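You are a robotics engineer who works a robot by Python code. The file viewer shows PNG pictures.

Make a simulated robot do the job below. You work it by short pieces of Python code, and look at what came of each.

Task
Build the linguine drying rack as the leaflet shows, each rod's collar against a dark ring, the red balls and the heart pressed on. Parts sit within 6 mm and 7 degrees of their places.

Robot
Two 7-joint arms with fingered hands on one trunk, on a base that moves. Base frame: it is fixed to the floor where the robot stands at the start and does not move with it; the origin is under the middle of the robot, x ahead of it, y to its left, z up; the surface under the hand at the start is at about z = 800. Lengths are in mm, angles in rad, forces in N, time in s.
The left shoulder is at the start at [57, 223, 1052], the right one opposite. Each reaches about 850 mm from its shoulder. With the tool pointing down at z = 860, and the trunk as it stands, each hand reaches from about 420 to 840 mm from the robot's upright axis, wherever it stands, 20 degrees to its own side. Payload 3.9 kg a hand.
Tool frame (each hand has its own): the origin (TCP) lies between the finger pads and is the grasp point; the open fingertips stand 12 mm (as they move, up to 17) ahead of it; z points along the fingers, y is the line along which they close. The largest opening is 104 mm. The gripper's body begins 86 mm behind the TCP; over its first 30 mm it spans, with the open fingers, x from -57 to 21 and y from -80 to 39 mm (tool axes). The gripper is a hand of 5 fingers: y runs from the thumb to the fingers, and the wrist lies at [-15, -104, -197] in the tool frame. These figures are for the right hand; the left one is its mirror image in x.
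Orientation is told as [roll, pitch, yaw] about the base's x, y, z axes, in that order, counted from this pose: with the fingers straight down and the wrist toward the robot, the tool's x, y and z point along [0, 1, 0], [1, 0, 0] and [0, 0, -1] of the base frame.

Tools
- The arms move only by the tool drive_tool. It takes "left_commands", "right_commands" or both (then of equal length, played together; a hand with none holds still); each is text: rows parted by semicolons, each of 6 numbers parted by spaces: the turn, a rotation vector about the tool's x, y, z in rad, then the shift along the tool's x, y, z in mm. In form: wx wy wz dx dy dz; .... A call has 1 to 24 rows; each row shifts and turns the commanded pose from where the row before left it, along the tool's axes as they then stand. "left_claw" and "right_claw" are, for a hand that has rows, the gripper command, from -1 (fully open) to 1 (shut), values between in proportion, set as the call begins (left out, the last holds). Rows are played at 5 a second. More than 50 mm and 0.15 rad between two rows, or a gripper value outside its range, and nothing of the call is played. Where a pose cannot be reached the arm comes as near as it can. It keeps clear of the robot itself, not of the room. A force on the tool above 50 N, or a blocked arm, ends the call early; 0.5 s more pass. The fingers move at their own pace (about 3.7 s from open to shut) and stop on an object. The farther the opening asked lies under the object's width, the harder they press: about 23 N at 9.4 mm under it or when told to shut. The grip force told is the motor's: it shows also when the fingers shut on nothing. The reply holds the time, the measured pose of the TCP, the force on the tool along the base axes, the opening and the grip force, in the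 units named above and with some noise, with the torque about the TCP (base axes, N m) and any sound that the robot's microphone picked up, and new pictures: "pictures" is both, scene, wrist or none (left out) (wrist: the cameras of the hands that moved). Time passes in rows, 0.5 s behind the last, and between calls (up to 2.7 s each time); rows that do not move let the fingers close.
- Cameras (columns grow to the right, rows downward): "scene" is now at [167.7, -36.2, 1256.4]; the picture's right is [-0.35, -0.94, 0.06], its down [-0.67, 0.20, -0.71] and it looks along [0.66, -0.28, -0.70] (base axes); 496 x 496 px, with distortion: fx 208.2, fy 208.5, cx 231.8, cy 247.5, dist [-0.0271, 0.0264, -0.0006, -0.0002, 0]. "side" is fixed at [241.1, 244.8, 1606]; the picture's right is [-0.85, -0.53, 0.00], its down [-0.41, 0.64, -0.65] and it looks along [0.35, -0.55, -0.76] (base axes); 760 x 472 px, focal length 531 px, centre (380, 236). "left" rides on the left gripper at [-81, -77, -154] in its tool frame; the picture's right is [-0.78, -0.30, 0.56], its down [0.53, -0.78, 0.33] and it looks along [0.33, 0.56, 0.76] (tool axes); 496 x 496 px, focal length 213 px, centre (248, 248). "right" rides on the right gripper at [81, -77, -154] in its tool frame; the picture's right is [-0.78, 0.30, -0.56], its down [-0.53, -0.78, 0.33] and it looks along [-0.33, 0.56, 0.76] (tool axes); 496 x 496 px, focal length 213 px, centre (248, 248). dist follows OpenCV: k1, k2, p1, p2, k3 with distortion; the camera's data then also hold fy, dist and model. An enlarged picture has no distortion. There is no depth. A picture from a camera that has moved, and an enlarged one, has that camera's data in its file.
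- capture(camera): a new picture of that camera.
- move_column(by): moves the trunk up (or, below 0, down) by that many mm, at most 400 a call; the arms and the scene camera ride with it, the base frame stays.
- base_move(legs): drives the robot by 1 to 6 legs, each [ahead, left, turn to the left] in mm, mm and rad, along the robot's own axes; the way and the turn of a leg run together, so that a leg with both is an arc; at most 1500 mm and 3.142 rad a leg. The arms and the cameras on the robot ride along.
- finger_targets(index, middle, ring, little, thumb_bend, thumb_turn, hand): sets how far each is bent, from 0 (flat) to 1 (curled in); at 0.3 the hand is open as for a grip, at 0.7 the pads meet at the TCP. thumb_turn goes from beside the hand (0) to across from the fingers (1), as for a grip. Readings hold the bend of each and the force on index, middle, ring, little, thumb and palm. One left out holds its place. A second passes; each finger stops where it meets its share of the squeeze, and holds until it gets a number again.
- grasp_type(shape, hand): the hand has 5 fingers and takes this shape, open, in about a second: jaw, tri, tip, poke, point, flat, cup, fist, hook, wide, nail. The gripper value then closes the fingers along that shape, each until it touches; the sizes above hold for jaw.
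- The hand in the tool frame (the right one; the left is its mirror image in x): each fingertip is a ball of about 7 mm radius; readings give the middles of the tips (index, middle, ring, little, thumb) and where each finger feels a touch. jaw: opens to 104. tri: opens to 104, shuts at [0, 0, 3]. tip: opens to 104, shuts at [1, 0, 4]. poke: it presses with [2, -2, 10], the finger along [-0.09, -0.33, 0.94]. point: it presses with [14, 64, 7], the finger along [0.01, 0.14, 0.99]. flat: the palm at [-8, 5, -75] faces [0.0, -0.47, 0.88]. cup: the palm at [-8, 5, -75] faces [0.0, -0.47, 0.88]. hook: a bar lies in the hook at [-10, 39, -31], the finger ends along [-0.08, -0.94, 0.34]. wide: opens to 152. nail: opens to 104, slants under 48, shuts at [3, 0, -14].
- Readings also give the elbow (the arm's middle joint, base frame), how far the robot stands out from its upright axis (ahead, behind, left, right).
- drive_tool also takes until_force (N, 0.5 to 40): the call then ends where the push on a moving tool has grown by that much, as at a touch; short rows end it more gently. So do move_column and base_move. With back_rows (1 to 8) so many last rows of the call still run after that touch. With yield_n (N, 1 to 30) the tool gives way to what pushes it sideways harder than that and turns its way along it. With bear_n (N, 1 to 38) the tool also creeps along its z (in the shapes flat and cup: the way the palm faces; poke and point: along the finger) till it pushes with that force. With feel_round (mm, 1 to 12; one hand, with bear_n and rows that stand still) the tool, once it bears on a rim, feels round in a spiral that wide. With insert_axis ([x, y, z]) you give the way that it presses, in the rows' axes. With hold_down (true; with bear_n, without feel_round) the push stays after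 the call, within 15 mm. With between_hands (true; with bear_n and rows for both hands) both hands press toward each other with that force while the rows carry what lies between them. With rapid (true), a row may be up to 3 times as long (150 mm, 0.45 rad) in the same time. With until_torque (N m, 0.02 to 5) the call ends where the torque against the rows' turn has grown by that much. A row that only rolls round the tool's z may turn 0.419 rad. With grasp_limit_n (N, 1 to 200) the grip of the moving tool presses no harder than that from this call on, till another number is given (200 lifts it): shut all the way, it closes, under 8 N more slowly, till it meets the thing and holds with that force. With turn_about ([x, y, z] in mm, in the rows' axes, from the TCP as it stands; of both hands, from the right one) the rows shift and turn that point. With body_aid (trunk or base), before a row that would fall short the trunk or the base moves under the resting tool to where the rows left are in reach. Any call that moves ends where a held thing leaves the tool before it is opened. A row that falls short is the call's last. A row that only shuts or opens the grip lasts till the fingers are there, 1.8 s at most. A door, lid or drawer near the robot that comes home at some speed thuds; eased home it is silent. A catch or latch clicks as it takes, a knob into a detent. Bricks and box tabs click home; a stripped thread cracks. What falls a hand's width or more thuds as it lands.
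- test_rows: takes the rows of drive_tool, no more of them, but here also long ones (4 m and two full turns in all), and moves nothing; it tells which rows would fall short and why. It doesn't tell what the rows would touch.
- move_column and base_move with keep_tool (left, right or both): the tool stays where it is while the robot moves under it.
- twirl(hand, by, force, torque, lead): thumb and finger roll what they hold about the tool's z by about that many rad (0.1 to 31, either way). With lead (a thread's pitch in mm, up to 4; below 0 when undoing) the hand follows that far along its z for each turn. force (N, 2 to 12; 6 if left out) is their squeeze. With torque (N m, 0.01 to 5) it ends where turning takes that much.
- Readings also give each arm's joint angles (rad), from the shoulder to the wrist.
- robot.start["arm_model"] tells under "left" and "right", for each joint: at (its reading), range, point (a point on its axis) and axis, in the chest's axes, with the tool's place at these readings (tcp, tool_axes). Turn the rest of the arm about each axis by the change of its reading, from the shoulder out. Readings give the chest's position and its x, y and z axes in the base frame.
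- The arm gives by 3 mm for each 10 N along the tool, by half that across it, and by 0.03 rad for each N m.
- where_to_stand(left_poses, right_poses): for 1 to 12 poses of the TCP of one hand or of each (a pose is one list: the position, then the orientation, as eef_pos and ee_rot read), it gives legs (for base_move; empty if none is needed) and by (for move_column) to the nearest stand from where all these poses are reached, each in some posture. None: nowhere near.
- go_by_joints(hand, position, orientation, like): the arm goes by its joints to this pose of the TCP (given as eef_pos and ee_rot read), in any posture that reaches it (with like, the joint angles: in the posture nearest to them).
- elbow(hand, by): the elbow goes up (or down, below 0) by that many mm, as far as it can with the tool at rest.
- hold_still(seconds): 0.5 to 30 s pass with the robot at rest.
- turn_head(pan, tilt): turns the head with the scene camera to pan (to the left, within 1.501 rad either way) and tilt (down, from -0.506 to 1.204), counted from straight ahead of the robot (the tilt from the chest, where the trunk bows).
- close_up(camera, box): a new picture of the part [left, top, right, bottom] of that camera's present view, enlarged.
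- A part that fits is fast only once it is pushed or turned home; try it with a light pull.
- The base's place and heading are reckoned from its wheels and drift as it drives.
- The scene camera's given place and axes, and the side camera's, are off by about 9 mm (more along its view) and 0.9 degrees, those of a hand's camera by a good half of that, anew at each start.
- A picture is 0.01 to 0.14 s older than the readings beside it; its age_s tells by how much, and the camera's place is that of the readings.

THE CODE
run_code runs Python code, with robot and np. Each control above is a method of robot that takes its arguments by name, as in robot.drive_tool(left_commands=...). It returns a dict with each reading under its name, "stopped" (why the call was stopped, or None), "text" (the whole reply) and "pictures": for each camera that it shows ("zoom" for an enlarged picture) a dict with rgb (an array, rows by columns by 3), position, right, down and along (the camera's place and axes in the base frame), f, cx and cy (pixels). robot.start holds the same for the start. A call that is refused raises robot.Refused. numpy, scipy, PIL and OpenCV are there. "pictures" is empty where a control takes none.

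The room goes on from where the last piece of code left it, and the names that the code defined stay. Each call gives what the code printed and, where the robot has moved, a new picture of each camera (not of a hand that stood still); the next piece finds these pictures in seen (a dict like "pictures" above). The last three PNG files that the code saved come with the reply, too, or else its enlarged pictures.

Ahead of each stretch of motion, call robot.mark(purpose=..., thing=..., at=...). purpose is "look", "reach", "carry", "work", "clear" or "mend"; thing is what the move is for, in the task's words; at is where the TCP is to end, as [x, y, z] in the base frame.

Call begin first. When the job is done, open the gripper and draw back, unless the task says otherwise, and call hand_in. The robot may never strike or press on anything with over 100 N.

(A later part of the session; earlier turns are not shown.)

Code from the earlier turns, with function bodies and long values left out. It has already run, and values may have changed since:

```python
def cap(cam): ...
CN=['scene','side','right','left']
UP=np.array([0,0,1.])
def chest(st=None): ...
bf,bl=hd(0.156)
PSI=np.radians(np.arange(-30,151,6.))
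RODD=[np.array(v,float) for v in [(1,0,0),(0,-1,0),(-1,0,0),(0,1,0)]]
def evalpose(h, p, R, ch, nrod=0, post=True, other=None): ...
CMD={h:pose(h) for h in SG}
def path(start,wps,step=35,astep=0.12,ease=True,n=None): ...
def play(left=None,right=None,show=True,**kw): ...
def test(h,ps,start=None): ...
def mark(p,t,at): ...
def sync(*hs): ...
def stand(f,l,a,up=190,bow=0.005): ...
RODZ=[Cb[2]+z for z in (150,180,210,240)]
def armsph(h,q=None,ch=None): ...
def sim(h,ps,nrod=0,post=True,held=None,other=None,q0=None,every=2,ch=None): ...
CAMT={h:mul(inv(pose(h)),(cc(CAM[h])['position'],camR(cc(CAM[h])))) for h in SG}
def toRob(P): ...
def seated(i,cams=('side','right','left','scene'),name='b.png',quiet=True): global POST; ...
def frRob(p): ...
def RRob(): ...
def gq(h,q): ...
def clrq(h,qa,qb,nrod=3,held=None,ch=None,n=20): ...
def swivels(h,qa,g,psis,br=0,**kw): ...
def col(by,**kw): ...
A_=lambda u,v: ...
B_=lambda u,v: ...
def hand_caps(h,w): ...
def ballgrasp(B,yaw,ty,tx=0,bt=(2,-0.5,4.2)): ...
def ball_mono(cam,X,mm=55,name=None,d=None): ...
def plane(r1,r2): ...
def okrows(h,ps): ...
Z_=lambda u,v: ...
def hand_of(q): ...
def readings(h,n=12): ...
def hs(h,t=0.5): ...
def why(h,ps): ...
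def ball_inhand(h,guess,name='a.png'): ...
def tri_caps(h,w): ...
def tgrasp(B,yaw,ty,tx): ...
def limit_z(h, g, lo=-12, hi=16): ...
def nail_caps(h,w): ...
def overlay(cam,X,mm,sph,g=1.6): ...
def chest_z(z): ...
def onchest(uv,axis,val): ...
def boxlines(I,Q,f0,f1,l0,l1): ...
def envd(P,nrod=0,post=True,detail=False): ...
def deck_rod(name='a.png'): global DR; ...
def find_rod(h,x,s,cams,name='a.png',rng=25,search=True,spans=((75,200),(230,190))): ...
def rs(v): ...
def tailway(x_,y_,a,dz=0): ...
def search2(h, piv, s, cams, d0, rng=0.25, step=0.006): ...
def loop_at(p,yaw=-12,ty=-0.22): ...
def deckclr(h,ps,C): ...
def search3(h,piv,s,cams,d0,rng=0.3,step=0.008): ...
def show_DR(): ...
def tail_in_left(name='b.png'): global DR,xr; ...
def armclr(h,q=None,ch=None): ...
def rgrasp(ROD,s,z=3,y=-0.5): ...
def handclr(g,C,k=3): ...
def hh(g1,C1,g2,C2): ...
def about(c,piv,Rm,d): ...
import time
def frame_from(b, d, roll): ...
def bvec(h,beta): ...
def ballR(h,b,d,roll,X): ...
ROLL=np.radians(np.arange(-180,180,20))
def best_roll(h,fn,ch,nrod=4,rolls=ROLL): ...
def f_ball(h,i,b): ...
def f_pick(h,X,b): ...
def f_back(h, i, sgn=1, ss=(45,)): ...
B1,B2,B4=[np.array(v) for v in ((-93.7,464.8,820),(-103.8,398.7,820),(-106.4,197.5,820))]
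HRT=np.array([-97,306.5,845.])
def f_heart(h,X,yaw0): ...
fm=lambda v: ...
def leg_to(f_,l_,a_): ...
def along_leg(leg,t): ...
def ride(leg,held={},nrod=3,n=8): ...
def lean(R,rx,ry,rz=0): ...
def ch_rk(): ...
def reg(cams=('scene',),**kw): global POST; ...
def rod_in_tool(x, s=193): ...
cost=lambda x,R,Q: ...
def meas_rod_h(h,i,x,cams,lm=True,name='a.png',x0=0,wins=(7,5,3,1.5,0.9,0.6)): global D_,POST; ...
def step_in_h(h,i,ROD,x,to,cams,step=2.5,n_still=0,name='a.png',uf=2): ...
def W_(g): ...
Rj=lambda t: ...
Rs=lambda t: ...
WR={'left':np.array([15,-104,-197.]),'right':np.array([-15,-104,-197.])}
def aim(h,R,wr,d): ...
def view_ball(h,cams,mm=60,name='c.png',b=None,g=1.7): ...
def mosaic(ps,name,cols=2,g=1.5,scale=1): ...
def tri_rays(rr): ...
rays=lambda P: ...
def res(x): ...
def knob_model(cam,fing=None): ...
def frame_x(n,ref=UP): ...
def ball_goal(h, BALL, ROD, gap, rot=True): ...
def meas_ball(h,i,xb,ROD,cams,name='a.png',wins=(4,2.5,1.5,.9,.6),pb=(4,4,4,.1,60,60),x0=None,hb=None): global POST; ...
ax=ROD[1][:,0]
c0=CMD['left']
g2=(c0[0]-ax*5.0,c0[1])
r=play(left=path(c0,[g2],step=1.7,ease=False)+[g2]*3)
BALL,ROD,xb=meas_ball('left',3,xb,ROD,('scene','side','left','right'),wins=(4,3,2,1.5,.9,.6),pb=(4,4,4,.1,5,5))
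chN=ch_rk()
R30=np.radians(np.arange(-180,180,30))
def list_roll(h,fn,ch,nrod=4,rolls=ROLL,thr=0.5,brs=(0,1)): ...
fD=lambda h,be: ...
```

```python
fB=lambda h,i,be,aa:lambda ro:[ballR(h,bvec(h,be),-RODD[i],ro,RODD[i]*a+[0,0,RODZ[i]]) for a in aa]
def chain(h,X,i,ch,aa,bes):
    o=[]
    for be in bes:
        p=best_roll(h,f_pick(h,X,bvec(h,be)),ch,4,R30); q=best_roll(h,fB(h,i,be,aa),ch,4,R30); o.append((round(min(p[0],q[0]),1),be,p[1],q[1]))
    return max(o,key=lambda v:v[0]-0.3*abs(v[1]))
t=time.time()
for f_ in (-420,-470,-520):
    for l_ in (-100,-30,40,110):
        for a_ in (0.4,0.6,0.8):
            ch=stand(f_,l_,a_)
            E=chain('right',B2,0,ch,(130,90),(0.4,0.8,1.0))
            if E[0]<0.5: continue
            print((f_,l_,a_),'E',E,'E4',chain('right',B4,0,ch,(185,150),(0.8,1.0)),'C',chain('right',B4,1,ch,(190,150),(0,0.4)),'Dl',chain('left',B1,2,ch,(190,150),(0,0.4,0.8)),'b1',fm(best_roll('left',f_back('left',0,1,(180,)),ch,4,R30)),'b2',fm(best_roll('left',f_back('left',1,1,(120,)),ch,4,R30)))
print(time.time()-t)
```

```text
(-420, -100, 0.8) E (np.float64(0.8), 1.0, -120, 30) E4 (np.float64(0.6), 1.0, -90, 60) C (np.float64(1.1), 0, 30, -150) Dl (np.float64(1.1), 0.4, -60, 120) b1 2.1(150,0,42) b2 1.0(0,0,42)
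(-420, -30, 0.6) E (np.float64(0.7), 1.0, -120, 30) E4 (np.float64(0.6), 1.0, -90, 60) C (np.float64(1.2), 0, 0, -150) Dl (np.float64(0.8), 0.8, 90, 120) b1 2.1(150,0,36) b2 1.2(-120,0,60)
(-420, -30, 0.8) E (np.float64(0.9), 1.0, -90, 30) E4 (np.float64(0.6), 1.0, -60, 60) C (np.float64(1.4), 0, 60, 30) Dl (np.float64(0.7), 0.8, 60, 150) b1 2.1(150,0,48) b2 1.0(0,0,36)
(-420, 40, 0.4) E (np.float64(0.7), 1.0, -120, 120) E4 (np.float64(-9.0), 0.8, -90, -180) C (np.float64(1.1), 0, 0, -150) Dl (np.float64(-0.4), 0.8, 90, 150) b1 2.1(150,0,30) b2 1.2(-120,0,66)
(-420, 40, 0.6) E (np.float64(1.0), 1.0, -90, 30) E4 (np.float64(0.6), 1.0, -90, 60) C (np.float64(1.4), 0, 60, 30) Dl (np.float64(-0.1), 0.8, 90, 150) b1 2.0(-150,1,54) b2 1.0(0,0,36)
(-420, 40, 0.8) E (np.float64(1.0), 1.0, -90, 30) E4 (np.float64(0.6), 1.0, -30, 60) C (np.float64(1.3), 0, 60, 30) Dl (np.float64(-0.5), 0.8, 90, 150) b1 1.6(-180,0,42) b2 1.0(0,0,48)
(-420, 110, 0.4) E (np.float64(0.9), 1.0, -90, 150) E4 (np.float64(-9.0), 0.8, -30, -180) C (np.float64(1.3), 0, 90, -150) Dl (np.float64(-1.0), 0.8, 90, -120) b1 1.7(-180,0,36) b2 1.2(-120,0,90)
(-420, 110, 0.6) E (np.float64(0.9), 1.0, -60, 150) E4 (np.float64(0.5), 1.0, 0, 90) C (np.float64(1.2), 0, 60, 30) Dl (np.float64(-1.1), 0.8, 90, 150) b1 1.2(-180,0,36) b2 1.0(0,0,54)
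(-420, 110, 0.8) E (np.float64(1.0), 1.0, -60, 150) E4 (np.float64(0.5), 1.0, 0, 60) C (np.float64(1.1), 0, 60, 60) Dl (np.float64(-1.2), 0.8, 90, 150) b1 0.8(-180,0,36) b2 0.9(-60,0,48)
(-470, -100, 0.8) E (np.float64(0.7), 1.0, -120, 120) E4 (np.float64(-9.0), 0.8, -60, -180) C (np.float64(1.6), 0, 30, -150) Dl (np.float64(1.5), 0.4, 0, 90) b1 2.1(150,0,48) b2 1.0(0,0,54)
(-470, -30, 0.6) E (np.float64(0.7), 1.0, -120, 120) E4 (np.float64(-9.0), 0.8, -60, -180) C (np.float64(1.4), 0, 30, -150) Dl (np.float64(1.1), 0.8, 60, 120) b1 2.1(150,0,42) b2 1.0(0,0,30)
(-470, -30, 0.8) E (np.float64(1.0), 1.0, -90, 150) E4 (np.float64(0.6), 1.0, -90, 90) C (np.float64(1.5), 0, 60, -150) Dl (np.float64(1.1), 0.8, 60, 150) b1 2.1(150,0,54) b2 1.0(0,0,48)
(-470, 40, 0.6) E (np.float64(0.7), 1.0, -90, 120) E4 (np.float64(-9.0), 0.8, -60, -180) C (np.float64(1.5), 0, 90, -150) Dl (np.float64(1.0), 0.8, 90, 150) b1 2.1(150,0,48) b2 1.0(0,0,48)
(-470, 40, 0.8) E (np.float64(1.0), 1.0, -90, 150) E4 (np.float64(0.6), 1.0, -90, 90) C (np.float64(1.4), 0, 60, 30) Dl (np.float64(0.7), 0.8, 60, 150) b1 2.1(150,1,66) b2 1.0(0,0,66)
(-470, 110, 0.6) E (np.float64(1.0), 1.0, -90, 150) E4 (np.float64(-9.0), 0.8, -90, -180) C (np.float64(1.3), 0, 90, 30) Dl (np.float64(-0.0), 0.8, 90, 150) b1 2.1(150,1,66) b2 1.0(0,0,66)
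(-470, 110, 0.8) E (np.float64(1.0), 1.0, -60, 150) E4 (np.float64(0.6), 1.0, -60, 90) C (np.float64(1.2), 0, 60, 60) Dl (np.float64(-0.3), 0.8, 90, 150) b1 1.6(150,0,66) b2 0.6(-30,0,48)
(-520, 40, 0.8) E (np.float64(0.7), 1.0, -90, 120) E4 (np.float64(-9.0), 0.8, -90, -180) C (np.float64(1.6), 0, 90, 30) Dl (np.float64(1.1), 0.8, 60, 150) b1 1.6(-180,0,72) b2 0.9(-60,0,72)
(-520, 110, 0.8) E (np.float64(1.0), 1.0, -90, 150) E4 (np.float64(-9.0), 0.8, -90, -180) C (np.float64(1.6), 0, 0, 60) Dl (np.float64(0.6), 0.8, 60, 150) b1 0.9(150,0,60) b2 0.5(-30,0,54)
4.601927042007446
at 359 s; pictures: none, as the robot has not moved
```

```python
chB=stand(-465,-20,0.78)
for be in (0.4,0.8):
    print('== D left, beta',be); list_roll('left',f_pick('left',B1,bvec('left',be)),chB,thr=1.0,rolls=R30,brs=(0,)); print('--'); list_roll('left',fB('left',2,be,(185,150)),chB,thr=0.4,rolls=R30,brs=(0,))
print('== back 3 right'); list_roll('right',f_back('right',2,1,(100,)),chB,thr=0.9,rolls=R30,brs=(0,)); list_roll('right',f_back('right',2,-1,(120,)),chB,thr=0.9,rolls=R30,brs=(0,))
print('== C'); list_roll('right',f_pick('right',B4,bvec('right',0)),chB,thr=1.0,rolls=R30,brs=(0,)); print('--'); list_roll('right',fB('right',1,0,(185,150)),chB,thr=1,rolls=R30,brs=(0,))
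print('== E'); list_roll('right',f_pick('right',B2,bvec('right',1.0)),chB,thr=0.5,rolls=R30,brs=(0,)); print('--'); list_roll('right',fB('right',0,1.0,(175,150)),chB,thr=0.4,rolls=R30,brs=(0,))
```

```text
== D left, beta 0.4
-60 cam [-23 343 911] wr [-97 347 998] y [0.5 0.9 0. ] | b0 1.5 psi [ 24 126] [ 1.1 -0.1 -1.5  0.7  0.4 -1.3  1.1]
-30 cam [-93 324 911] wr [-156  364  998] y [0.9 0.5 0. ] | b0 1.1 psi [ 12 126] [ 1.   0.2 -1.4  1.   0.3 -1.1  0.8]
0 cam [-164  343  911] wr [-198  409  998] y [1. 0. 0.] | b0 1.5 psi [  6 126] [ 0.9  0.3 -1.2  1.1  0.5 -0.8  0.1]
30 cam [-215  394  911] wr [-212  468  998] y [ 0.9 -0.5  0. ] | b0 1.5 psi [-12 126] [ 0.9  0.3 -1.1  1.   1.2 -0.7 -1. ]
--
90 cam [-276   70  918] wr [-363  104  984] y [ 0. -1.  0.] | b0 0.5 psi [ 36 114] [ 1.   0.2 -2.1  2.  -1.6 -0.8  0.5]
120 cam [-276  122  969] wr [-363  118 1043] y [ 0.  -0.9 -0.5] | b0 0.7 psi [ 30 120] [ 1.1  0.3 -1.9  2.2 -0.8 -0.5 -0.5]
150 cam [-276  141 1039] wr [-363  101 1102] y [ 0.  -0.5 -0.9] | b0 0.4 psi [ 24 138] [ 1.2  0.2 -1.9  2.3 -0.1 -0.8 -1.3]
== D left, beta 0.8
0 cam [-164  317  857] wr [-198  344  962] y [1. 0. 0.] | b0 1.1 psi [ 18 126] [ 0.9  0.3 -1.4  1.2 -0.  -0.9  0.4]
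30 cam [-228  371  857] wr [-244  412  962] y [ 0.9 -0.5  0. ] | b0 1.1 psi [ 12 126] [ 0.9  0.4 -1.3  1.2  0.4 -0.4 -0.4]
60 cam [-257  451  857] wr [-251  494  962] y [ 0.5 -0.9  0. ] | b0 1.1 psi [-24  96] [ 0.7  0.2 -0.6  0.9  1.4 -0.9 -2.2]
--
-180 cam [-222  148 1110] wr [-327  121 1144] y [ 0.  0. -1.] | b0 1.3 psi [ 66 138] [ 1.6  0.2 -2.   2.3  0.4 -0.6 -2. ]
90 cam [-222   70  892] wr [-327  104  919] y [ 0. -1.  0.] | b0 1.0 psi [ 54 102] [ 0.9  0.2 -2.1  1.7 -2.1 -1.   0.7]
120 cam [-222  135  946] wr [-327  151  987] y [ 0.  -0.9 -0.5] | b0 1.3 psi [ 30 108] [ 1.   0.3 -1.9  1.9 -2.2 -0.4  0.6]
150 cam [-222  163 1026] wr [-327  157 1069] y [ 0.  -0.5 -0.9] | b0 1.5 psi [ 78 120] [ 1.4  0.2 -2.1  2.1 -0.9 -0.3 -0.6]
== back 3 right
60 cam [  13 -151 1134] wr [ 115 -189 1158] y [0.  0.9 0.5] | b0 1.1 psi [30 90] [-0.2  1.   0.4  1.8  2.  -1.  -0.9]
90 cam [  13  -84 1197] wr [ 115 -104 1237] y [0. 1. 0.] | b0 2.1 psi [42 96] [ 0.4  1.3 -0.2  1.8  1.7 -1.2 -0.5]
120 cam [  13    6 1217] wr [ 115    8 1262] y [ 0.   0.9 -0.5] | b0 2.1 psi [ 66 108] [ 1.6  1.2 -1.6  1.7  1.6 -1.5 -0.3]
150 cam [  13   94 1191] wr [ 115  119 1228] y [ 0.   0.5 -0.9] | b0 1.8 psi [102 120] [ 1.9  0.8 -2.2  1.4  1.8 -1.7 -0.3]
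-180 cam [ 207 -157 1123] wr [ 105 -197 1144] y [ 0. -0. -1.] | b0 1.9 psi [24 90] [-0.2  1.   0.4  1.8  1.7 -1.2  2.3]
-150 cam [ 207  -94 1191] wr [ 105 -119 1228] y [ 0.  -0.5 -0.9] | b0 1.8 psi [48 90] [ 0.2  1.3 -0.   1.9  1.5 -1.4  2.7]
120 cam [ 207 -151  946] wr [ 105 -189  921] y [ 0.   0.9 -0.5] | b0 0.9 psi [-18 144] [-0.   0.5  0.4  1.3  2.5 -1.3  1.3]
150 cam [ 207 -178 1034] wr [ 105 -223 1031] y [ 0.   0.5 -0.9] | b0 1.6 psi [ 30 120] [-0.3  0.8  0.4  1.6  2.3 -1.   1.7]
== C
0 cam [-190  282  966] wr [-210  180 1006] y [1. 0. 0.] | b0 1.2 psi [120 120] [ 1.5  0.2 -2.3  1.7  0.9 -1.4  2.7]
--
-180 cam [  85 -331 1093] wr [ -18 -371 1114] y [-0.  0. -1.] | b0 1.6 psi [42 66] [-0.7  0.5  1.1  2.   1.8 -1.6  1.9]
-150 cam [ 115 -331 1040] wr [  37 -371 1109] y [-0.5  0.  -0.9] | b0 1.6 psi [60 72] [-0.8  0.7  1.   1.8  2.1 -1.7  2.3]
-120 cam [ 115 -331  978] wr [  81 -371 1077] y [-0.9  0.  -0.5] | b0 1.3 psi [78 84] [-0.9  1.   0.8  1.6  2.5 -1.7  2.5]
0 cam [ -85 -331  926] wr [  18 -371  906] y [0. 0. 1.] | b0 1.1 psi [ 30 120] [-0.3  0.3  0.9  1.4  2.7 -1.8 -1.6]
30 cam [-115 -331  980] wr [ -37 -371  911] y [0.5 0.  0.9] | b0 1.6 psi [12 42] [-0.3  0.1  1.1  1.6  2.5 -1.5 -1. ]
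60 cam [-115 -331 1041] wr [ -81 -371  943] y [0.9 0.  0.5] | b0 1.6 psi [36 54] [-0.6  0.1  1.   1.8  2.5 -1.1 -0.6]
90 cam [ -84 -331 1095] wr [-104 -371  992] y [1. 0. 0.] | b0 1.6 psi [42 72] [-0.8  0.2  0.9  2.   2.3 -0.9 -0. ]
120 cam [ -30 -331 1125] wr [ -99 -371 1047] y [ 0.9  0.  -0.5] | b0 1.6 psi [30 66] [-0.7  0.1  1.1  2.1  1.8 -1.1  0.9]
150 cam [  32 -331 1125] wr [ -67 -371 1091] y [ 0.5  0.  -0.9] | b0 1.6 psi [24 66] [-0.7  0.3  1.1  2.1  1.7 -1.4  1.5]
== E
-120 cam [-208  242  827] wr [-179  235  935] y [-0.5  0.9  0. ] | b0 0.8 psi [126 126] [ 1.4  0.  -2.4  1.3 -0.2 -0.8  1.1]
-90 cam [-272  315  827] wr [-251  295  935] y [0. 1. 0.] | b0 1.2 psi [108 114] [ 1.2 -0.2 -2.3  1.1  0.3 -1.2  1. ]
--
60 cam [ 182 -157 1084] wr [ 290 -163 1055] y [0.  0.9 0.5] | b0 0.6 psi [66 90] [ 1.   0.9 -0.9  0.5  2.5 -1.7 -1.4]
90 cam [ 182  -84 1148] wr [ 290 -104 1127] y [0. 1. 0.] | b0 0.8 psi [ 66 108] [ 1.2  1.  -1.4  0.7  2.3 -1.6 -1. ]
120 cam [ 182   12 1167] wr [ 290  -17 1159] y [ 0.   0.9 -0.5] | b0 0.8 psi [ 66 126] [ 1.4  0.8 -1.6  0.5  2.  -1.7 -0.7]
at 359 s; pictures: none, as the robot has not moved
```

```python
print('== back 2 left (end-on nail)'); list_roll('left',lambda ro:[ballR('left',bvec('left',0.4),RODD[1],ro,[0,143,1010])],chB,thr=0.7,rolls=R30,brs=(0,))
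print('== back 2 left (side)'); list_roll('left',f_back('left',1,1,(130,)),chB,thr=0.7,rolls=R30,brs=(0,))
print('== back 1 left (side)'); list_roll('left',f_back('left',0,1,(135,)),chB,thr=0.7,rolls=R30,brs=(0,))
for h in ('left','right'):
    for yw in (0,np.pi):
        print('== heart',h,yw); list_roll(h,f_heart(h,HRT,-0.11+yw),chB,thr=0.7,rolls=np.array([-.6,-.3,0,.3,.6]),brs=(0,)); print('--'); list_roll(h,f_heart(h,np.array([0,0,1140.]),yw),chB,thr=0.7,rolls=np.array([-.6,-.3,0,.3,.6]),brs=(0,))
```

```text
== back 2 left (end-on nail)
-120 cam [   1  234 1151] wr [ -62  321 1111] y [ 0.9  0.  -0.5] | b0 1.6 psi [36 96] [ 1.2 -0.1 -1.3  0.8  2.  -1.1  0.5]
-90 cam [ -70  234 1132] wr [-104  321 1066] y [1. 0. 0.] | b0 1.6 psi [ 18 132] [ 1.   0.  -1.2  1.   2.1 -0.8  0. ]
-60 cam [-122  234 1081] wr [-118  321 1007] y [0.9 0.  0.5] | b0 1.5 psi [ 18 126] [ 0.9  0.  -1.2  0.9  2.6 -0.8 -0.8]
-30 cam [-141  234 1011] wr [-101  321  948] y [0.5 0.  0.9] | b0 0.7 psi [ 18 126] [ 1.1 -0.2 -1.9  0.5 -2.5 -1.3 -1.8]
== back 2 left (side)
-60 cam [-132   50 1099] wr [-189  145 1128] y [0.9 0.  0.5] | b0 0.9 psi [ 30 138] [ 1.3  0.1 -1.7  1.7  0.2 -0.9  1.4]
-30 cam [-159   50 1021] wr [-223  145 1018] y [0.5 0.  0.9] | b0 0.8 psi [ 24 126] [ 1.1  0.1 -1.8  1.7 -0.8 -0.9  1.9]
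0 cam [-143   50  940] wr [-197  145  906] y [0. 0. 1.] | b0 1.2 psi [ 42 114] [ 0.9 -0.  -1.9  1.2 -1.6 -1.3  2.5]
== back 1 left (side)
-150 cam [ -55   89 1112] wr [-150  119 1168] y [ 0.   0.5 -0.9] | b0 1.4 psi [ 42 120] [ 1.4 -0.1 -1.6  1.6  1.6 -1.2  2.4]
150 cam [-55 159 969] wr [-150  223  971] y [ 0.  -0.5 -0.9] | b0 1.2 psi [36 72] [ 0.8  0.  -1.3  1.2  2.3 -1.2  1.5]
== heart left 0
-34 cam [-165  329 1008] wr [-187  441  999] y [ 1.  -0.1  0. ] | b0 1.6 psi [ -6 102] [ 0.8  0.2 -0.9  1.   1.5 -1.1 -0.4]
-17 cam [-170  281 1005] wr [-192  390 1029] y [ 1.  -0.1  0. ] | b0 1.7 psi [  6 126] [ 1.   0.3 -1.2  1.2  1.3 -0.8 -0.1]
0 cam [-175  235  988] wr [-199  333 1042] y [ 1.  -0.1  0. ] | b0 1.8 psi [ 18 126] [ 1.   0.4 -1.4  1.4  0.9 -0.8  0.2]
17 cam [-180  197  958] wr [-205  274 1038] y [ 1.  -0.1  0. ] | b0 1.7 psi [ 24 126] [ 1.1  0.3 -1.6  1.6  0.5 -0.9  0.5]
34 cam [-183  169  918] wr [-211  220 1016] y [ 1.  -0.1  0. ] | b0 1.5 psi [ 24 126] [ 1.1  0.2 -1.7  1.6  0.2 -1.1  0.6]
--
-34 cam [ -70   15 1303] wr [-104  124 1294] y [1. 0. 0.] | b0 1.2 psi [ 72 120] [ 1.7 -0.2 -1.6  1.4  1.6 -0.7  1. ]
== heart left 3.141592653589793
--
== heart right 0
-17 cam [-166  445  969] wr [-196  362 1038] y [ 1.  -0.1  0. ] | b0 1.3 psi [ 84 114] [ 1.3 -0.1 -2.   0.9  1.1 -1.7  2. ]
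0 cam [-170  403 1002] wr [-202  303 1042] y [ 1.  -0.1  0. ] | b0 1.8 psi [102 126] [ 1.5 -0.  -2.1  1.3  1.1 -1.4  2.4]
17 cam [-176  353 1021] wr [-208  246 1029] y [ 1.  -0.1  0. ] | b0 1.2 psi [114 114] [ 1.5  0.1 -2.2  1.5  0.8 -1.4  2.8]
--
-34 cam [ -84  161 1220] wr [-104   99 1311] y [1. 0. 0.] | b0 0.9 psi [126 126] [ 2.4  0.6 -2.3  2.1  1.6 -1.8  1.7]
-17 cam [ -84  130 1264] wr [-104   44 1333] y [1. 0. 0.] | b0 1.1 psi [114 114] [ 2.4  0.9 -2.2  2.3  1.5 -1.8  1.8]
== heart right 3.141592653589793
--
-34 cam [  84 -161 1220] wr [ 104  -99 1311] y [-1.  0.  0.] | b0 2.2 psi [60 90] [ 1.1  1.4 -0.9  1.8  2.4 -1.6 -2.1]
-17 cam [  84 -130 1264] wr [ 104  -44 1333] y [-1.  0.  0.] | b0 1.9 psi [78 96] [ 2.1  1.3 -1.9  1.8  2.4 -1.6 -1.9]
0 cam [  84  -87 1297] wr [ 104   15 1337] y [-1.  0.  0.] | b0 1.5 psi [ 96 108] [ 2.2  1.1 -2.2  1.7  2.5 -1.7 -1.8]
17 cam [  84  -37 1316] wr [ 104   73 1324] y [-1.  0.  0.] | b0 0.9 psi [114 114] [ 2.2  0.9 -2.3  1.6  2.5 -1.8 -1.7]
at 359 s; pictures: none, as the robot has not moved
```

```python
chB=stand(-555,135,0.1)
for be in (0,0.4):
    print('== D left, beta',be); list_roll('left',f_pick('left',B1,bvec('left',be)),chB,thr=1.0,rolls=R30[4:9],brs=(0,)); print('--'); list_roll('left',fB('left',2,be,(185,150)),chB,thr=0.9,rolls=R30,brs=(0,))
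print('== back 3 right'); list_roll('right',f_back('right',2,1,(45,)),chB,thr=0.9,rolls=R30,brs=(0,)); print('front'); list_roll('right',f_back('right',2,1,(-90,)),chB,thr=0.9,rolls=R30,brs=(0,))
for be in (0,0.4):
    print('== C',be); list_roll('right',f_pick('right',B4,bvec('right',be)),chB,thr=1.0,rolls=R30,brs=(0,)); print('--'); list_roll('right',fB('right',1,be,(185,150)),chB,thr=1,rolls=R30,brs=(0,))
print('== E'); list_roll('right',f_pick('right',B2,bvec('right',1.0)),chB,thr=0.5,rolls=R30,brs=(0,)); list_roll('right',f_pick('right',B4,bvec('right',1.0)),chB,thr=0.5,rolls=R30,brs=(0,))
print('== back 2 left (end-on nail)'); list_roll('left',lambda ro:[ballR('left',bvec('left',0.4),RODD[1],ro,[0,143,1010])],chB,thr=0.7,rolls=R30,brs=(0,))
print('== back 2 left (side)'); list_roll('left',f_back('left',1,1,(130,)),chB,thr=0.7,rolls=R30,brs=(0,))
```

```text
== D left, beta 0
-60 cam [-62 366 952] wr [-161  384 1006] y [0.5 0.9 0. ] | b0 1.6 psi [  6 126] [ 0.7  0.6 -1.1  1.6  0.3 -1.6  1.7]
-30 cam [-116  363  952] wr [-193  428 1006] y [0.9 0.5 0. ] | b0 1.6 psi [  6 120] [ 0.5  0.8 -0.9  1.7  0.3 -1.2  1.3]
0 cam [-164  388  952] wr [-198  482 1006] y [1. 0. 0.] | b0 1.6 psi [  0 126] [ 0.5  0.8 -0.7  1.6  0.6 -0.9  0.6]
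30 cam [-193  433  952] wr [-175  532 1006] y [ 0.9 -0.5  0. ] | b0 1.6 psi [-12 126] [ 0.4  0.8 -0.6  1.5  1.1 -0.9 -0.4]
60 cam [-195  487  952] wr [-130  564 1006] y [ 0.5 -0.9  0. ] | b0 1.6 psi [-30 120] [ 0.5  0.6 -0.4  1.2  1.3 -1.2 -1.1]
--
60 cam [-317   22  938] wr [-371   99 1003] y [ 0.  -0.9  0.5] | b0 1.0 psi [ 36 108] [ 1.   0.1 -1.9  1.9 -1.1 -1.3  0.7]
90 cam [-317   70  963] wr [-371  104 1057] y [ 0. -1.  0.] | b0 1.0 psi [ 30 114] [ 1.   0.1 -1.8  2.  -0.6 -1.2  0. ]
120 cam [-317   99 1008] wr [-371   81 1107] y [ 0.  -0.9 -0.5] | b0 0.9 psi [ 36 114] [ 1.2 -0.  -1.8  2.  -0.1 -1.4 -0.5]
== D left, beta 0.4
-60 cam [-23 343 911] wr [-97 347 998] y [0.5 0.9 0. ] | b0 1.5 psi [  6 126] [ 1.1  0.5 -1.6  1.3  0.7 -1.7  1.7]
-30 cam [-93 324 911] wr [-156  364  998] y [0.9 0.5 0. ] | b0 1.1 psi [  6 126] [ 0.7  0.6 -1.1  1.5  0.2 -1.6  1.1]
0 cam [-164  343  911] wr [-198  409  998] y [1. 0. 0.] | b0 1.5 psi [  6 120] [ 0.6  0.7 -1.   1.7  0.1 -1.2  0.7]
30 cam [-215  394  911] wr [-212  468  998] y [ 0.9 -0.5  0. ] | b0 1.5 psi [  6 120] [ 0.4  0.8 -0.8  1.7  0.5 -0.8  0. ]
60 cam [-235  464  911] wr [-194  527  998] y [ 0.5 -0.9  0. ] | b0 1.5 psi [ -6 126] [ 0.4  0.8 -0.5  1.5  1.1 -0.8 -1.1]
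--
-180 cam [-276  122 1110] wr [-363   56 1144] y [ 0.  0. -1.] | b0 1.0 psi [ 42 108] [ 1.2 -0.1 -1.7  2.   0.3 -1.6 -1.6]
60 cam [-276   -1  899] wr [-363   62  939] y [ 0.  -0.9  0.5] | b0 1.1 psi [48 90] [ 0.9 -0.1 -2.   1.6 -1.4 -1.5  0.6]
90 cam [-276   70  918] wr [-363  104  984] y [ 0. -1.  0.] | b0 1.2 psi [ 36 108] [ 0.9  0.1 -1.9  1.8 -1.1 -1.2  0.1]
120 cam [-276  122  969] wr [-363  118 1043] y [ 0.  -0.9 -0.5] | b0 1.2 psi [ 30 120] [ 1.1  0.1 -1.9  2.  -0.6 -1.2 -0.5]
150 cam [-276  141 1039] wr [-363  101 1102] y [ 0.  -0.5 -0.9] | b0 1.2 psi [ 30 120] [ 1.2  0.1 -1.8  2.1 -0.1 -1.3 -1.1]
== back 3 right
60 cam [ -42 -151 1134] wr [  60 -189 1158] y [0.  0.9 0.5] | b0 1.0 psi [24 84] [ 1.1  0.6 -0.8  0.8  2.1 -1.5 -1.4]
90 cam [ -42  -84 1197] wr [  60 -104 1237] y [0. 1. 0.] | b0 1.0 psi [ 24 114] [ 1.4  0.5 -1.2  0.9  1.9 -1.4 -1.2]
120 cam [ -42    6 1217] wr [  60    8 1262] y [ 0.   0.9 -0.5] | b0 1.3 psi [ 54 132] [ 1.6  0.3 -1.7  0.9  1.8 -1.5 -1. ]
150 cam [ -42   94 1191] wr [  60  119 1228] y [ 0.   0.5 -0.9] | b0 1.0 psi [ 84 132] [ 1.6  0.  -1.9  0.5  1.5 -1.7 -1. ]
front
-180 cam [-177  157 1123] wr [ -75  197 1144] y [ 0. -0. -1.] | b0 0.9 psi [138 138] [ 1.8 -0.1 -2.4  1.2  1.8 -1.8 -0.4]
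0 cam [-177 -157  956] wr [ -75 -197  936] y [0. 0. 1.] | b0 1.2 psi [  0 126] [ 0.9  0.8 -1.4  1.1 -2.7 -1.6 -2.3]
30 cam [-177 -178 1046] wr [ -75 -223 1048] y [0.  0.5 0.9] | b0 1.0 psi [  6 126] [ 0.4  0.6 -0.2  1.4  2.3 -1.4 -1.4]
60 cam [-177 -151 1134] wr [ -75 -189 1158] y [0.  0.9 0.5] | b0 1.2 psi [18 90] [ 0.7  0.8 -0.5  1.6  2.  -1.3 -1.1]
90 cam [-177  -84 1197] wr [ -75 -104 1237] y [0. 1. 0.] | b0 1.2 psi [ 36 120] [ 1.3  0.9 -1.2  1.7  1.9 -1.2 -0.8]
120 cam [-177    6 1217] wr [ -75    8 1262] y [ 0.   0.9 -0.5] | b0 1.4 psi [ 66 126] [ 1.7  0.7 -1.7  1.7  1.7 -1.4 -0.5]
150 cam [-177   94 1191] wr [ -75  119 1228] y [ 0.   0.5 -0.9] | b0 1.3 psi [102 132] [ 1.9  0.3 -2.1  1.5  1.8 -1.6 -0.4]
== C 0
-30 cam [-221  229  966] wr [-188  130 1006] y [0.9 0.5 0. ] | b0 1.6 psi [18 54] [ 0.5  0.2 -0.9  1.6  0.2 -1.2  0.5]
0 cam [-190  282  966] wr [-210  180 1006] y [1. 0. 0.] | b0 1.6 psi [ 24 120] [ 0.7  0.2 -1.3  1.6  0.1 -1.4  1.4]
30 cam [-136  313  966] wr [-205  234 1006] y [ 0.9 -0.5  0. ] | b0 1.6 psi [ 36 126] [ 1.3 -0.  -2.   1.4  0.8 -1.5  2.3]
60 cam [-75 312 966] wr [-174  279 1006] y [ 0.5 -0.9  0. ] | b0 1.3 psi [ 90 108] [ 1.3 -0.2 -2.   1.1  1.1 -1.6  2.6]
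--
-180 cam [  85 -331 1093] wr [ -18 -371 1114] y [-0.  0. -1.] | b0 1.6 psi [ 48 102] [ 1.1  0.9 -1.   0.8  2.2 -1.6  1.4]
60 cam [-115 -331 1041] wr [ -81 -371  943] y [0.9 0.  0.5] | b0 1.6 psi [-30 138] [ 0.6  0.5  0.2  0.7  2.3 -1.5 -0.7]
90 cam [ -84 -331 1095] wr [-104 -371  992] y [1. 0. 0.] | b0 1.6 psi [-30 132] [ 0.4  0.6  0.2  1.   2.  -1.3  0. ]
120 cam [ -30 -331 1125] wr [ -99 -371 1047] y [ 0.9  0.  -0.5] | b0 1.6 psi [-12  84] [ 0.4  0.7  0.1  1.2  1.8 -1.3  0.7]
150 cam [  32 -331 1125] wr [ -67 -371 1091] y [ 0.5  0.  -0.9] | b0 1.6 psi [12 96] [ 0.6  0.9 -0.3  1.1  1.9 -1.4  1.1]
== C 0.4
-60 cam [-265  193  921] wr [-207  136  998] y [0.5 0.9 0. ] | b0 1.5 psi [18 66] [ 0.5  0.3 -1.1  1.6  0.2 -1.1  0.1]
-30 cam [-246  272  921] wr [-225  194  998] y [0.9 0.5 0. ] | b0 1.5 psi [ 30 120] [ 0.8  0.2 -1.4  1.5  0.1 -1.4  0.9]
0 cam [-190  332  921] wr [-210  254  998] y [1. 0. 0.] | b0 1.4 psi [ 36 120] [ 0.9 -0.  -1.6  1.3  0.2 -1.7  1.3]
30 cam [-111  356  921] wr [-168  298  998] y [ 0.9 -0.5  0. ] | b0 1.0 psi [78 84] [ 1.1 -0.2 -1.8  0.9  0.7 -1.8  1.8]
--
30 cam [-159 -286 1005] wr [-101 -363  948] y [0.5 0.  0.9] | b0 1.6 psi [-30 138] [ 0.4  0.6  0.1  0.9  2.4 -1.3 -1.3]
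60 cam [-140 -286 1085] wr [-118 -363 1006] y [0.9 0.  0.5] | b0 1.6 psi [-30 132] [ 0.3  0.6  0.2  1.2  2.  -1.1 -0.6]
90 cam [ -84 -286 1145] wr [-104 -363 1066] y [1. 0. 0.] | b0 1.6 psi [-24  84] [ 0.4  0.6  0.2  1.3  1.7 -1.3  0.1]
120 cam [  -5 -286 1168] wr [ -62 -363 1110] y [ 0.9  0.  -0.5] | b0 1.6 psi [  6 102] [ 0.6  0.9 -0.3  1.1  1.8 -1.3  0.6]
150 cam [  75 -286 1150] wr [  -3 -363 1128] y [ 0.5  0.  -0.9] | b0 1.6 psi [ 42 108] [ 1.1  0.9 -1.1  0.8  2.1 -1.5  0.8]
== E
-120 cam [-208  242  827] wr [-179  235  935] y [-0.5  0.9  0. ] | b0 0.9 psi [ 36 120] [ 0.9 -0.  -1.6  1.1  0.5 -0.1 -0.7]
-90 cam [-272  315  827] wr [-251  295  935] y [0. 1. 0.] | b0 1.2 psi [60 78] [ 0.9 -0.2 -1.8  1.1 -0.3 -0.7  0.4]
-90 cam [-275  114  827] wr [-253   94  935] y [0. 1. 0.] | b0 1.4 psi [ 18 102] [ 0.6  0.4 -1.4  1.7 -0.4 -0.6  0. ]
-60 cam [-294  209  827] wr [-286  181  935] y [0.5 0.9 0. ] | b0 1.1 psi [ 24 114] [ 0.7  0.2 -1.6  1.6 -0.4 -1.3  0.4]
-30 cam [-263  302  827] wr [-270  273  935] y [0.9 0.5 0. ] | b0 0.7 psi [ 42 108] [ 1.  -0.1 -1.9  1.2  0.  -1.7  0.9]
== back 2 left (end-on nail)
-150 cam [  71  234 1132] wr [  -3  321 1128] y [ 0.5  0.  -0.9] | b0 1.7 psi [ -6 108] [ 1.1  0.2 -1.   1.   1.7 -1.3  1.3]
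-120 cam [   1  234 1151] wr [ -62  321 1111] y [ 0.9  0.  -0.5] | b0 1.7 psi [ -6 108] [ 1.   0.4 -1.   1.3  1.4 -0.9  1.2]
-90 cam [ -70  234 1132] wr [-104  321 1066] y [1. 0. 0.] | b0 1.6 psi [  6 126] [ 0.9  0.5 -1.2  1.4  1.4 -0.3  0.9]
-60 cam [-122  234 1081] wr [-118  321 1007] y [0.9 0.  0.5] | b0 1.5 psi [ 12 126] [ 1.   0.5 -1.4  1.4 -2.1 -0.3 -2.1]
-30 cam [-141  234 1011] wr [-101  321  948] y [0.5 0.  0.9] | b0 0.7 psi [  0 132] [ 1.   0.4 -1.6  1.1 -2.2 -0.8 -2.4]
== back 2 left (side)
-120 cam [  11   50 1169] wr [   8  145 1232] y [ 0.9  0.  -0.5] | b0 1.2 psi [ 60 120] [ 1.5 -0.2 -1.6  0.6  1.5 -1.5  0.7]
-60 cam [-132   50 1099] wr [-189  145 1128] y [0.9 0.  0.5] | b0 0.9 psi [ 24 138] [ 1.3  0.2 -1.6  1.7  0.1 -1.4  1.6]
-30 cam [-159   50 1021] wr [-223  145 1018] y [0.5 0.  0.9] | b0 0.8 psi [ 24 126] [ 1.1  0.2 -1.7  1.6 -0.7 -1.4  1.8]
0 cam [-143   50  940] wr [-197  145  906] y [0. 0. 1.] | b0 1.2 psi [ 36 102] [ 0.8  0.1 -1.7  1.2 -1.4 -1.5  2.1]
at 359 s; pictures: none, as the robot has not moved
```

```python
ROD4=ROD; cl,cr=CMD['left'],CMD['right']
mark('clear','red ball',cl[0]-ax*70)
gr=(cr[0]-ax*1.3,cr[1])
r=play(left=[cl]*3,right=[gr]*3,left_claw=0.25); print(r['left_fingertips'])
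pl=path(cl,[(cl[0]-ax*35+UP*3,cl[1]),(cl[0]-ax*75+UP*25-bf*25,cl[1])],n=14)
up=-gr[1][:,2]
pr=[gr]*4+path(gr,[(gr[0]+up*35-bl*6,gr[1]),(gr[0]+up*85-bl*50,gr[1])],n=10)
test('left',pl); test('right',pr)
```

```text
t 360.8 stopped: None {'left_mean force': [-0.07, -0.06, 0.0], 'right_mean force': [0.48, -1.06, -0.56], 'right_touch': [[5.1, 4.2, 4.8], [-10.8, 2.9, 3.9], [-28.4, 2.6, 2.4], None, [0.3, -7.3, 3.0]], "left joints allow a turn about the tool's z of": [1.047, -1.222], "right joints allow a turn about the tool's z of": [1.396, -1.396]}
  left pos [ 585.6 -303.5 1067.4] rpy [-1.614 -0.918 -0.16 ] err [ 0.5 -0.1  1. ] [ 0.001 -0.008  0.008] F [0.1, 0.4, 0.1] T [-0.02, 0.01, -0.03] w 39.8 gf 0.1 ff [0.1, 0.1, 0.0, 0.1, 0.1, 0.0]
    q [0.257, 1.112, -0.667, 1.398, 0.469, 1.187, 1.511] elbow [333.8, 30.5, 1100.9] chest [26.9, -386.3, 1250.1]
  right pos [ 617.4 -484.5 1072. ] rpy [ 0.002 -0.242  0.221] err [ 0.7 -0.9 -2.2] [-0.003  0.004 -0.003] F [1.1, -1.4, -1.2] T [-0.03, -0.02, -0.01] w 6.0 gf 9.9 ff [5.9, 1.3, 1.6, 0.0, 8.4, 0.0]
    q [1.243, -0.017, -1.141, 1.354, 0.665, -1.127, 0.579] elbow [250.5, -721.4, 1153.0] chest [26.9, -386.3, 1250.1]
[[-0.3, 27.4, -13.6], [8.4, -3.6, -47.1], [25.1, -7.1, -55.3], [35.4, -7.6, -61.1], [-0.9, -27.5, -14.2]]
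every row is in reach
every row is in reach
at 361 s; pictures: scene, left, side
```

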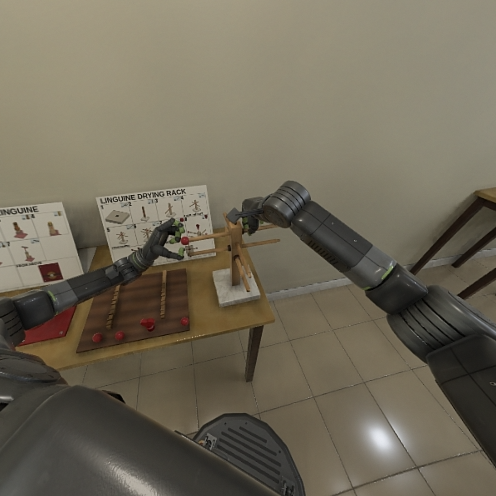

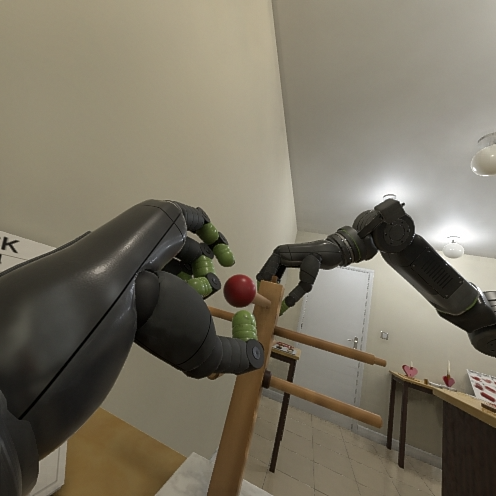

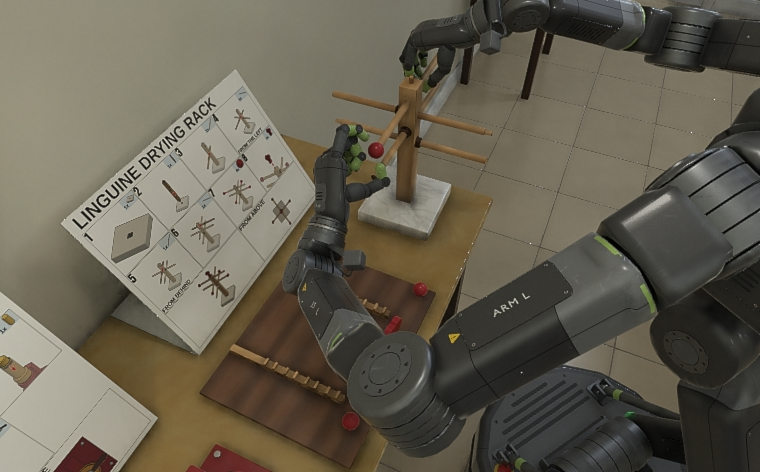

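```python
mark('clear','rod',pr[-1][0])
pr=[gr]*4+path(gr,[(gr[0]+up*35-bl*6,gr[1]),(gr[0]+up*80-bl*35-bf*50,gr[1])],n=10)
r=play(left=pl,right=pr,right_claw=0.45)
for c_ in CN: cap(c_)
seated(3,('scene','side','right'))
leg=leg_to(-555,140,0.25); print(leg); ride(leg,nrod=4,n=6)
```

```text
t 364.7 stopped: None {"left joints allow a turn about the tool's z of": [1.222, -1.92], "right joints allow a turn about the tool's z of": [2.269, -1.92]}
  left pos [ 548.5 -235.  1089.8] rpy [-1.614 -0.913 -0.167] err [ 0.1 -1.6 -1.6] [ 0.002 -0.003  0.001] F [0.7, -0.4, -0.6] T [0.01, 0.0, -0.04] w 39.8 gf 0.0 ff [0.0, 0.1, 0.0, 0.0, 0.0, 0.1]
    q [0.003, 1.361, -0.602, 1.513, 0.66, 1.354, 1.435] elbow [314.1, 74.0, 1171.7] chest [26.3, -384.6, 1250.2]
  right pos [ 555.2 -530.  1150.3] rpy [ 0.002 -0.242  0.221] err [ 1.1  0.9 -1.4] [-0.003  0.004 -0.003] F [0.1, 1.0, 0.2] T [0.0, 0.01, 0.0] w 26.9 gf 0.1 ff [0.1, 0.0, 0.1, 0.0, 0.1, 0.0]
    q [1.318, 0.169, -1.037, 1.662, 0.803, -1.339, 0.611] elbow [233.2, -775.8, 1176.2] chest [26.3, -384.6, 1250.2]
rod 4 gap [1.73 0.24 0.01] slope [ 0.004 -0.012] post [ -0.285  -1.099 829.295] [0.    0.005 0.   ]
[-9.415  5.946  0.862]
0.00 [-547.  133.] [('left', 40, 'rod4'), ('right', 66, 'post'), ('head', 431, 'rod3'), ('shoulders', 369, 'rod3')]
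0.17 [-548.  134.] [('left', 76, 'valve'), ('right', 35, 'post'), ('head', 435, 'rod3'), ('shoulders', 399, 'rod3')]
0.33 [-549.  136.] [('left', 72, 'valve'), ('right', 51, 'post'), ('head', 439, 'rod3'), ('shoulders', 420, 'rod3')]
0.50 [-550.  137.] [('left', 112, 'valve'), ('right', 67, 'rod4'), ('head', 446, 'rod3'), ('shoulders', 395, 'rod3')]
0.67 [-552.  138.] [('left', 159, 'table'), ('right', 86, 'rod4'), ('head', 453, 'rod3'), ('shoulders', 370, 'rod3')]
0.83 [-553.  139.] [('left', 203, 'table'), ('right', 100, 'rod3'), ('head', 461, 'rod3'), ('shoulders', 344, 'rod3')]
1.00 [-555.  140.] [('left', 265, 'table'), ('right', 76, 'rod3'), ('head', 470, 'rod3'), ('shoulders', 318, 'rod3')]
at 365 s; pictures: scene, right, left, side, b.png
```

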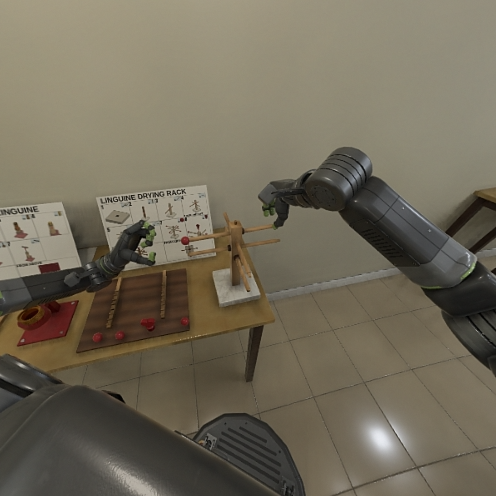

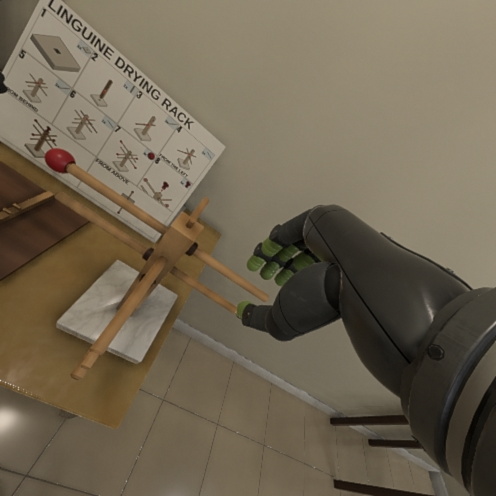

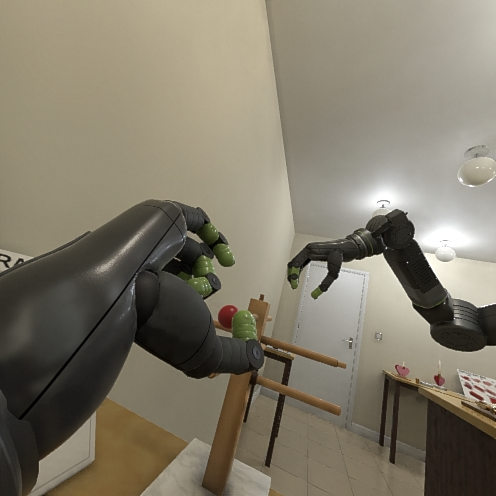

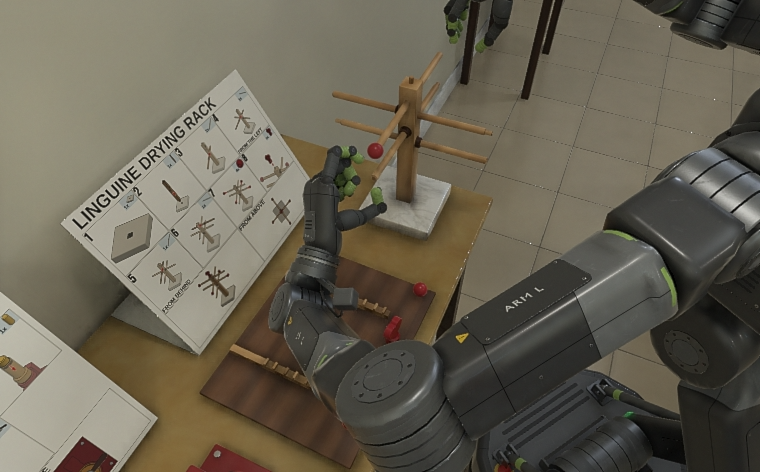

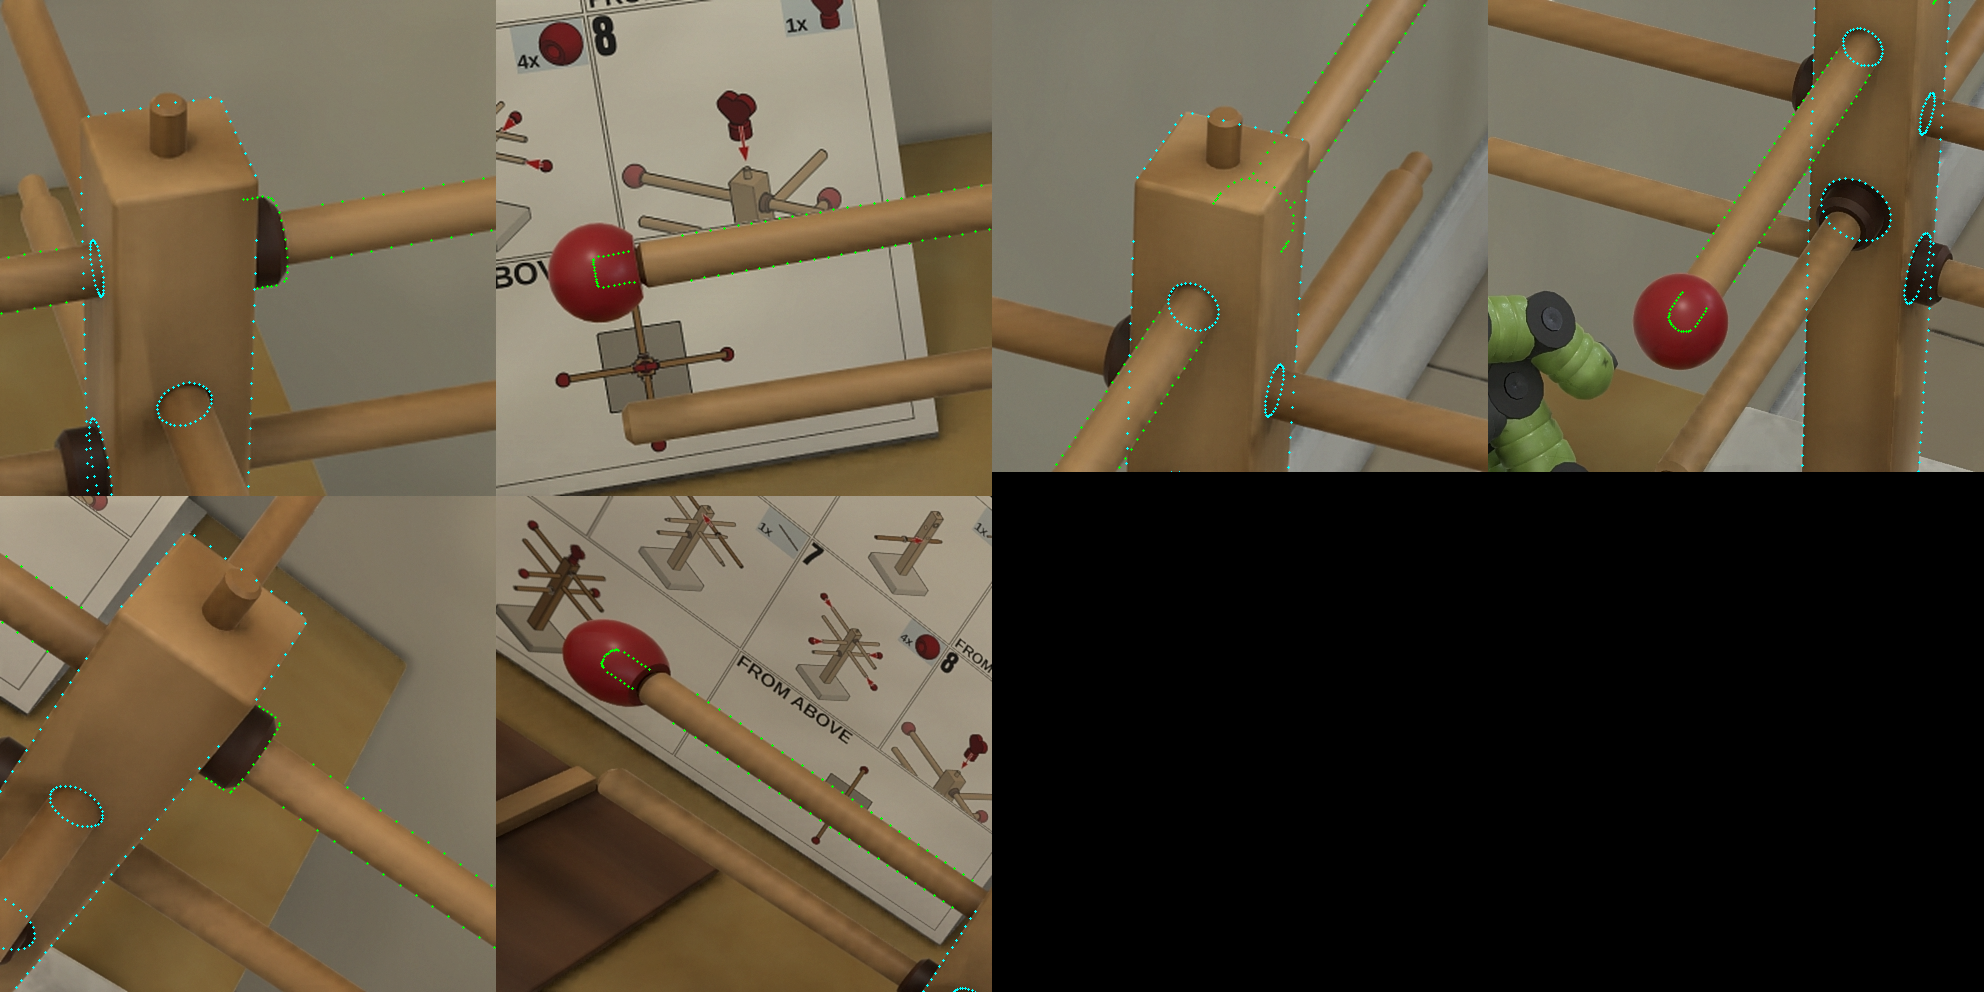

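```python
sync('left','right')
gP=W_((np.array([-106,0,1110.]),frame_from([1,0,0],RODD[2],np.radians(85))))
pr=path(CMD['right'],[gP],step=30,astep=0.135); test('right',pr); q=sim('right',pr,4,every=3)
for t in (0.25,0.5,0.75,1):
    p,R=along_leg(leg,t); c=chest(); ch=(frRob(p+R@toRob(c[0])),RRob()@R@RRob().T@c[1]); q=sim('right',[gP],4,q0=q,ch=ch,other=armsph('left',None,ch))
```

```text
every row is in reach
0 [ -70.  -71. 1149.] [ 1.32  0.18 -1.04  1.65  0.86 -1.3   0.54] m0.59  [(65, 'post', 6), (80, 'rod4', 7), (99, 'self', 0)]
3 [ -80.  -51. 1138.] [ 1.32  0.2  -1.03  1.55  1.2  -1.2   0.07] m0.60  [(58, 'post', 6), (74, 'rod4', 8), (89, 'rod3', 6)]
6 [ -90.  -32. 1127.] [ 1.34  0.13 -1.02  1.37  1.51 -1.27 -0.43] m0.53  [(45, 'post', 8), (69, 'rod4', 8), (72, 'rod3', 6)]
9 [-100.  -13. 1117.] [ 1.38  0.01 -1.03  1.13  1.72 -1.46 -0.87] m0.41  [(36, 'post', 9), (59, 'rod3', 6), (66, 'rod4', 9)]
12 [-106.    0. 1110.] [ 1.42 -0.1  -1.06  0.94  1.82 -1.6  -1.13] m0.30  [(41, 'post', 9), (50, 'rod3', 10), (67, 'rod4', 9)]
0 [-106.    0. 1110.] [ 1.36  0.21 -1.03  1.23  1.82 -1.55 -0.96] m0.46  [(41, 'post', 9), (50, 'rod3', 10), (67, 'rod4', 9)]
0 [-106.    0. 1110.] [ 1.29  0.51 -0.97  1.47  1.83 -1.5  -0.83] m0.50  [(41, 'post', 9), (50, 'rod3', 10), (67, 'rod4', 9)]
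0 [-106.    0. 1110.] [ 1.21  0.82 -0.89  1.68  1.86 -1.45 -0.73] m0.56  [(41, 'post', 9), (50, 'rod3', 10), (67, 'rod4', 9)]
0 [-106.    0. 1110.] [ 1.07  1.17 -0.79  1.86  1.94 -1.35 -0.69] m0.65  [(41, 'post', 9), (50, 'rod3', 10), (67, 'rod4', 9)]
at 365 s; pictures: scene, side
```

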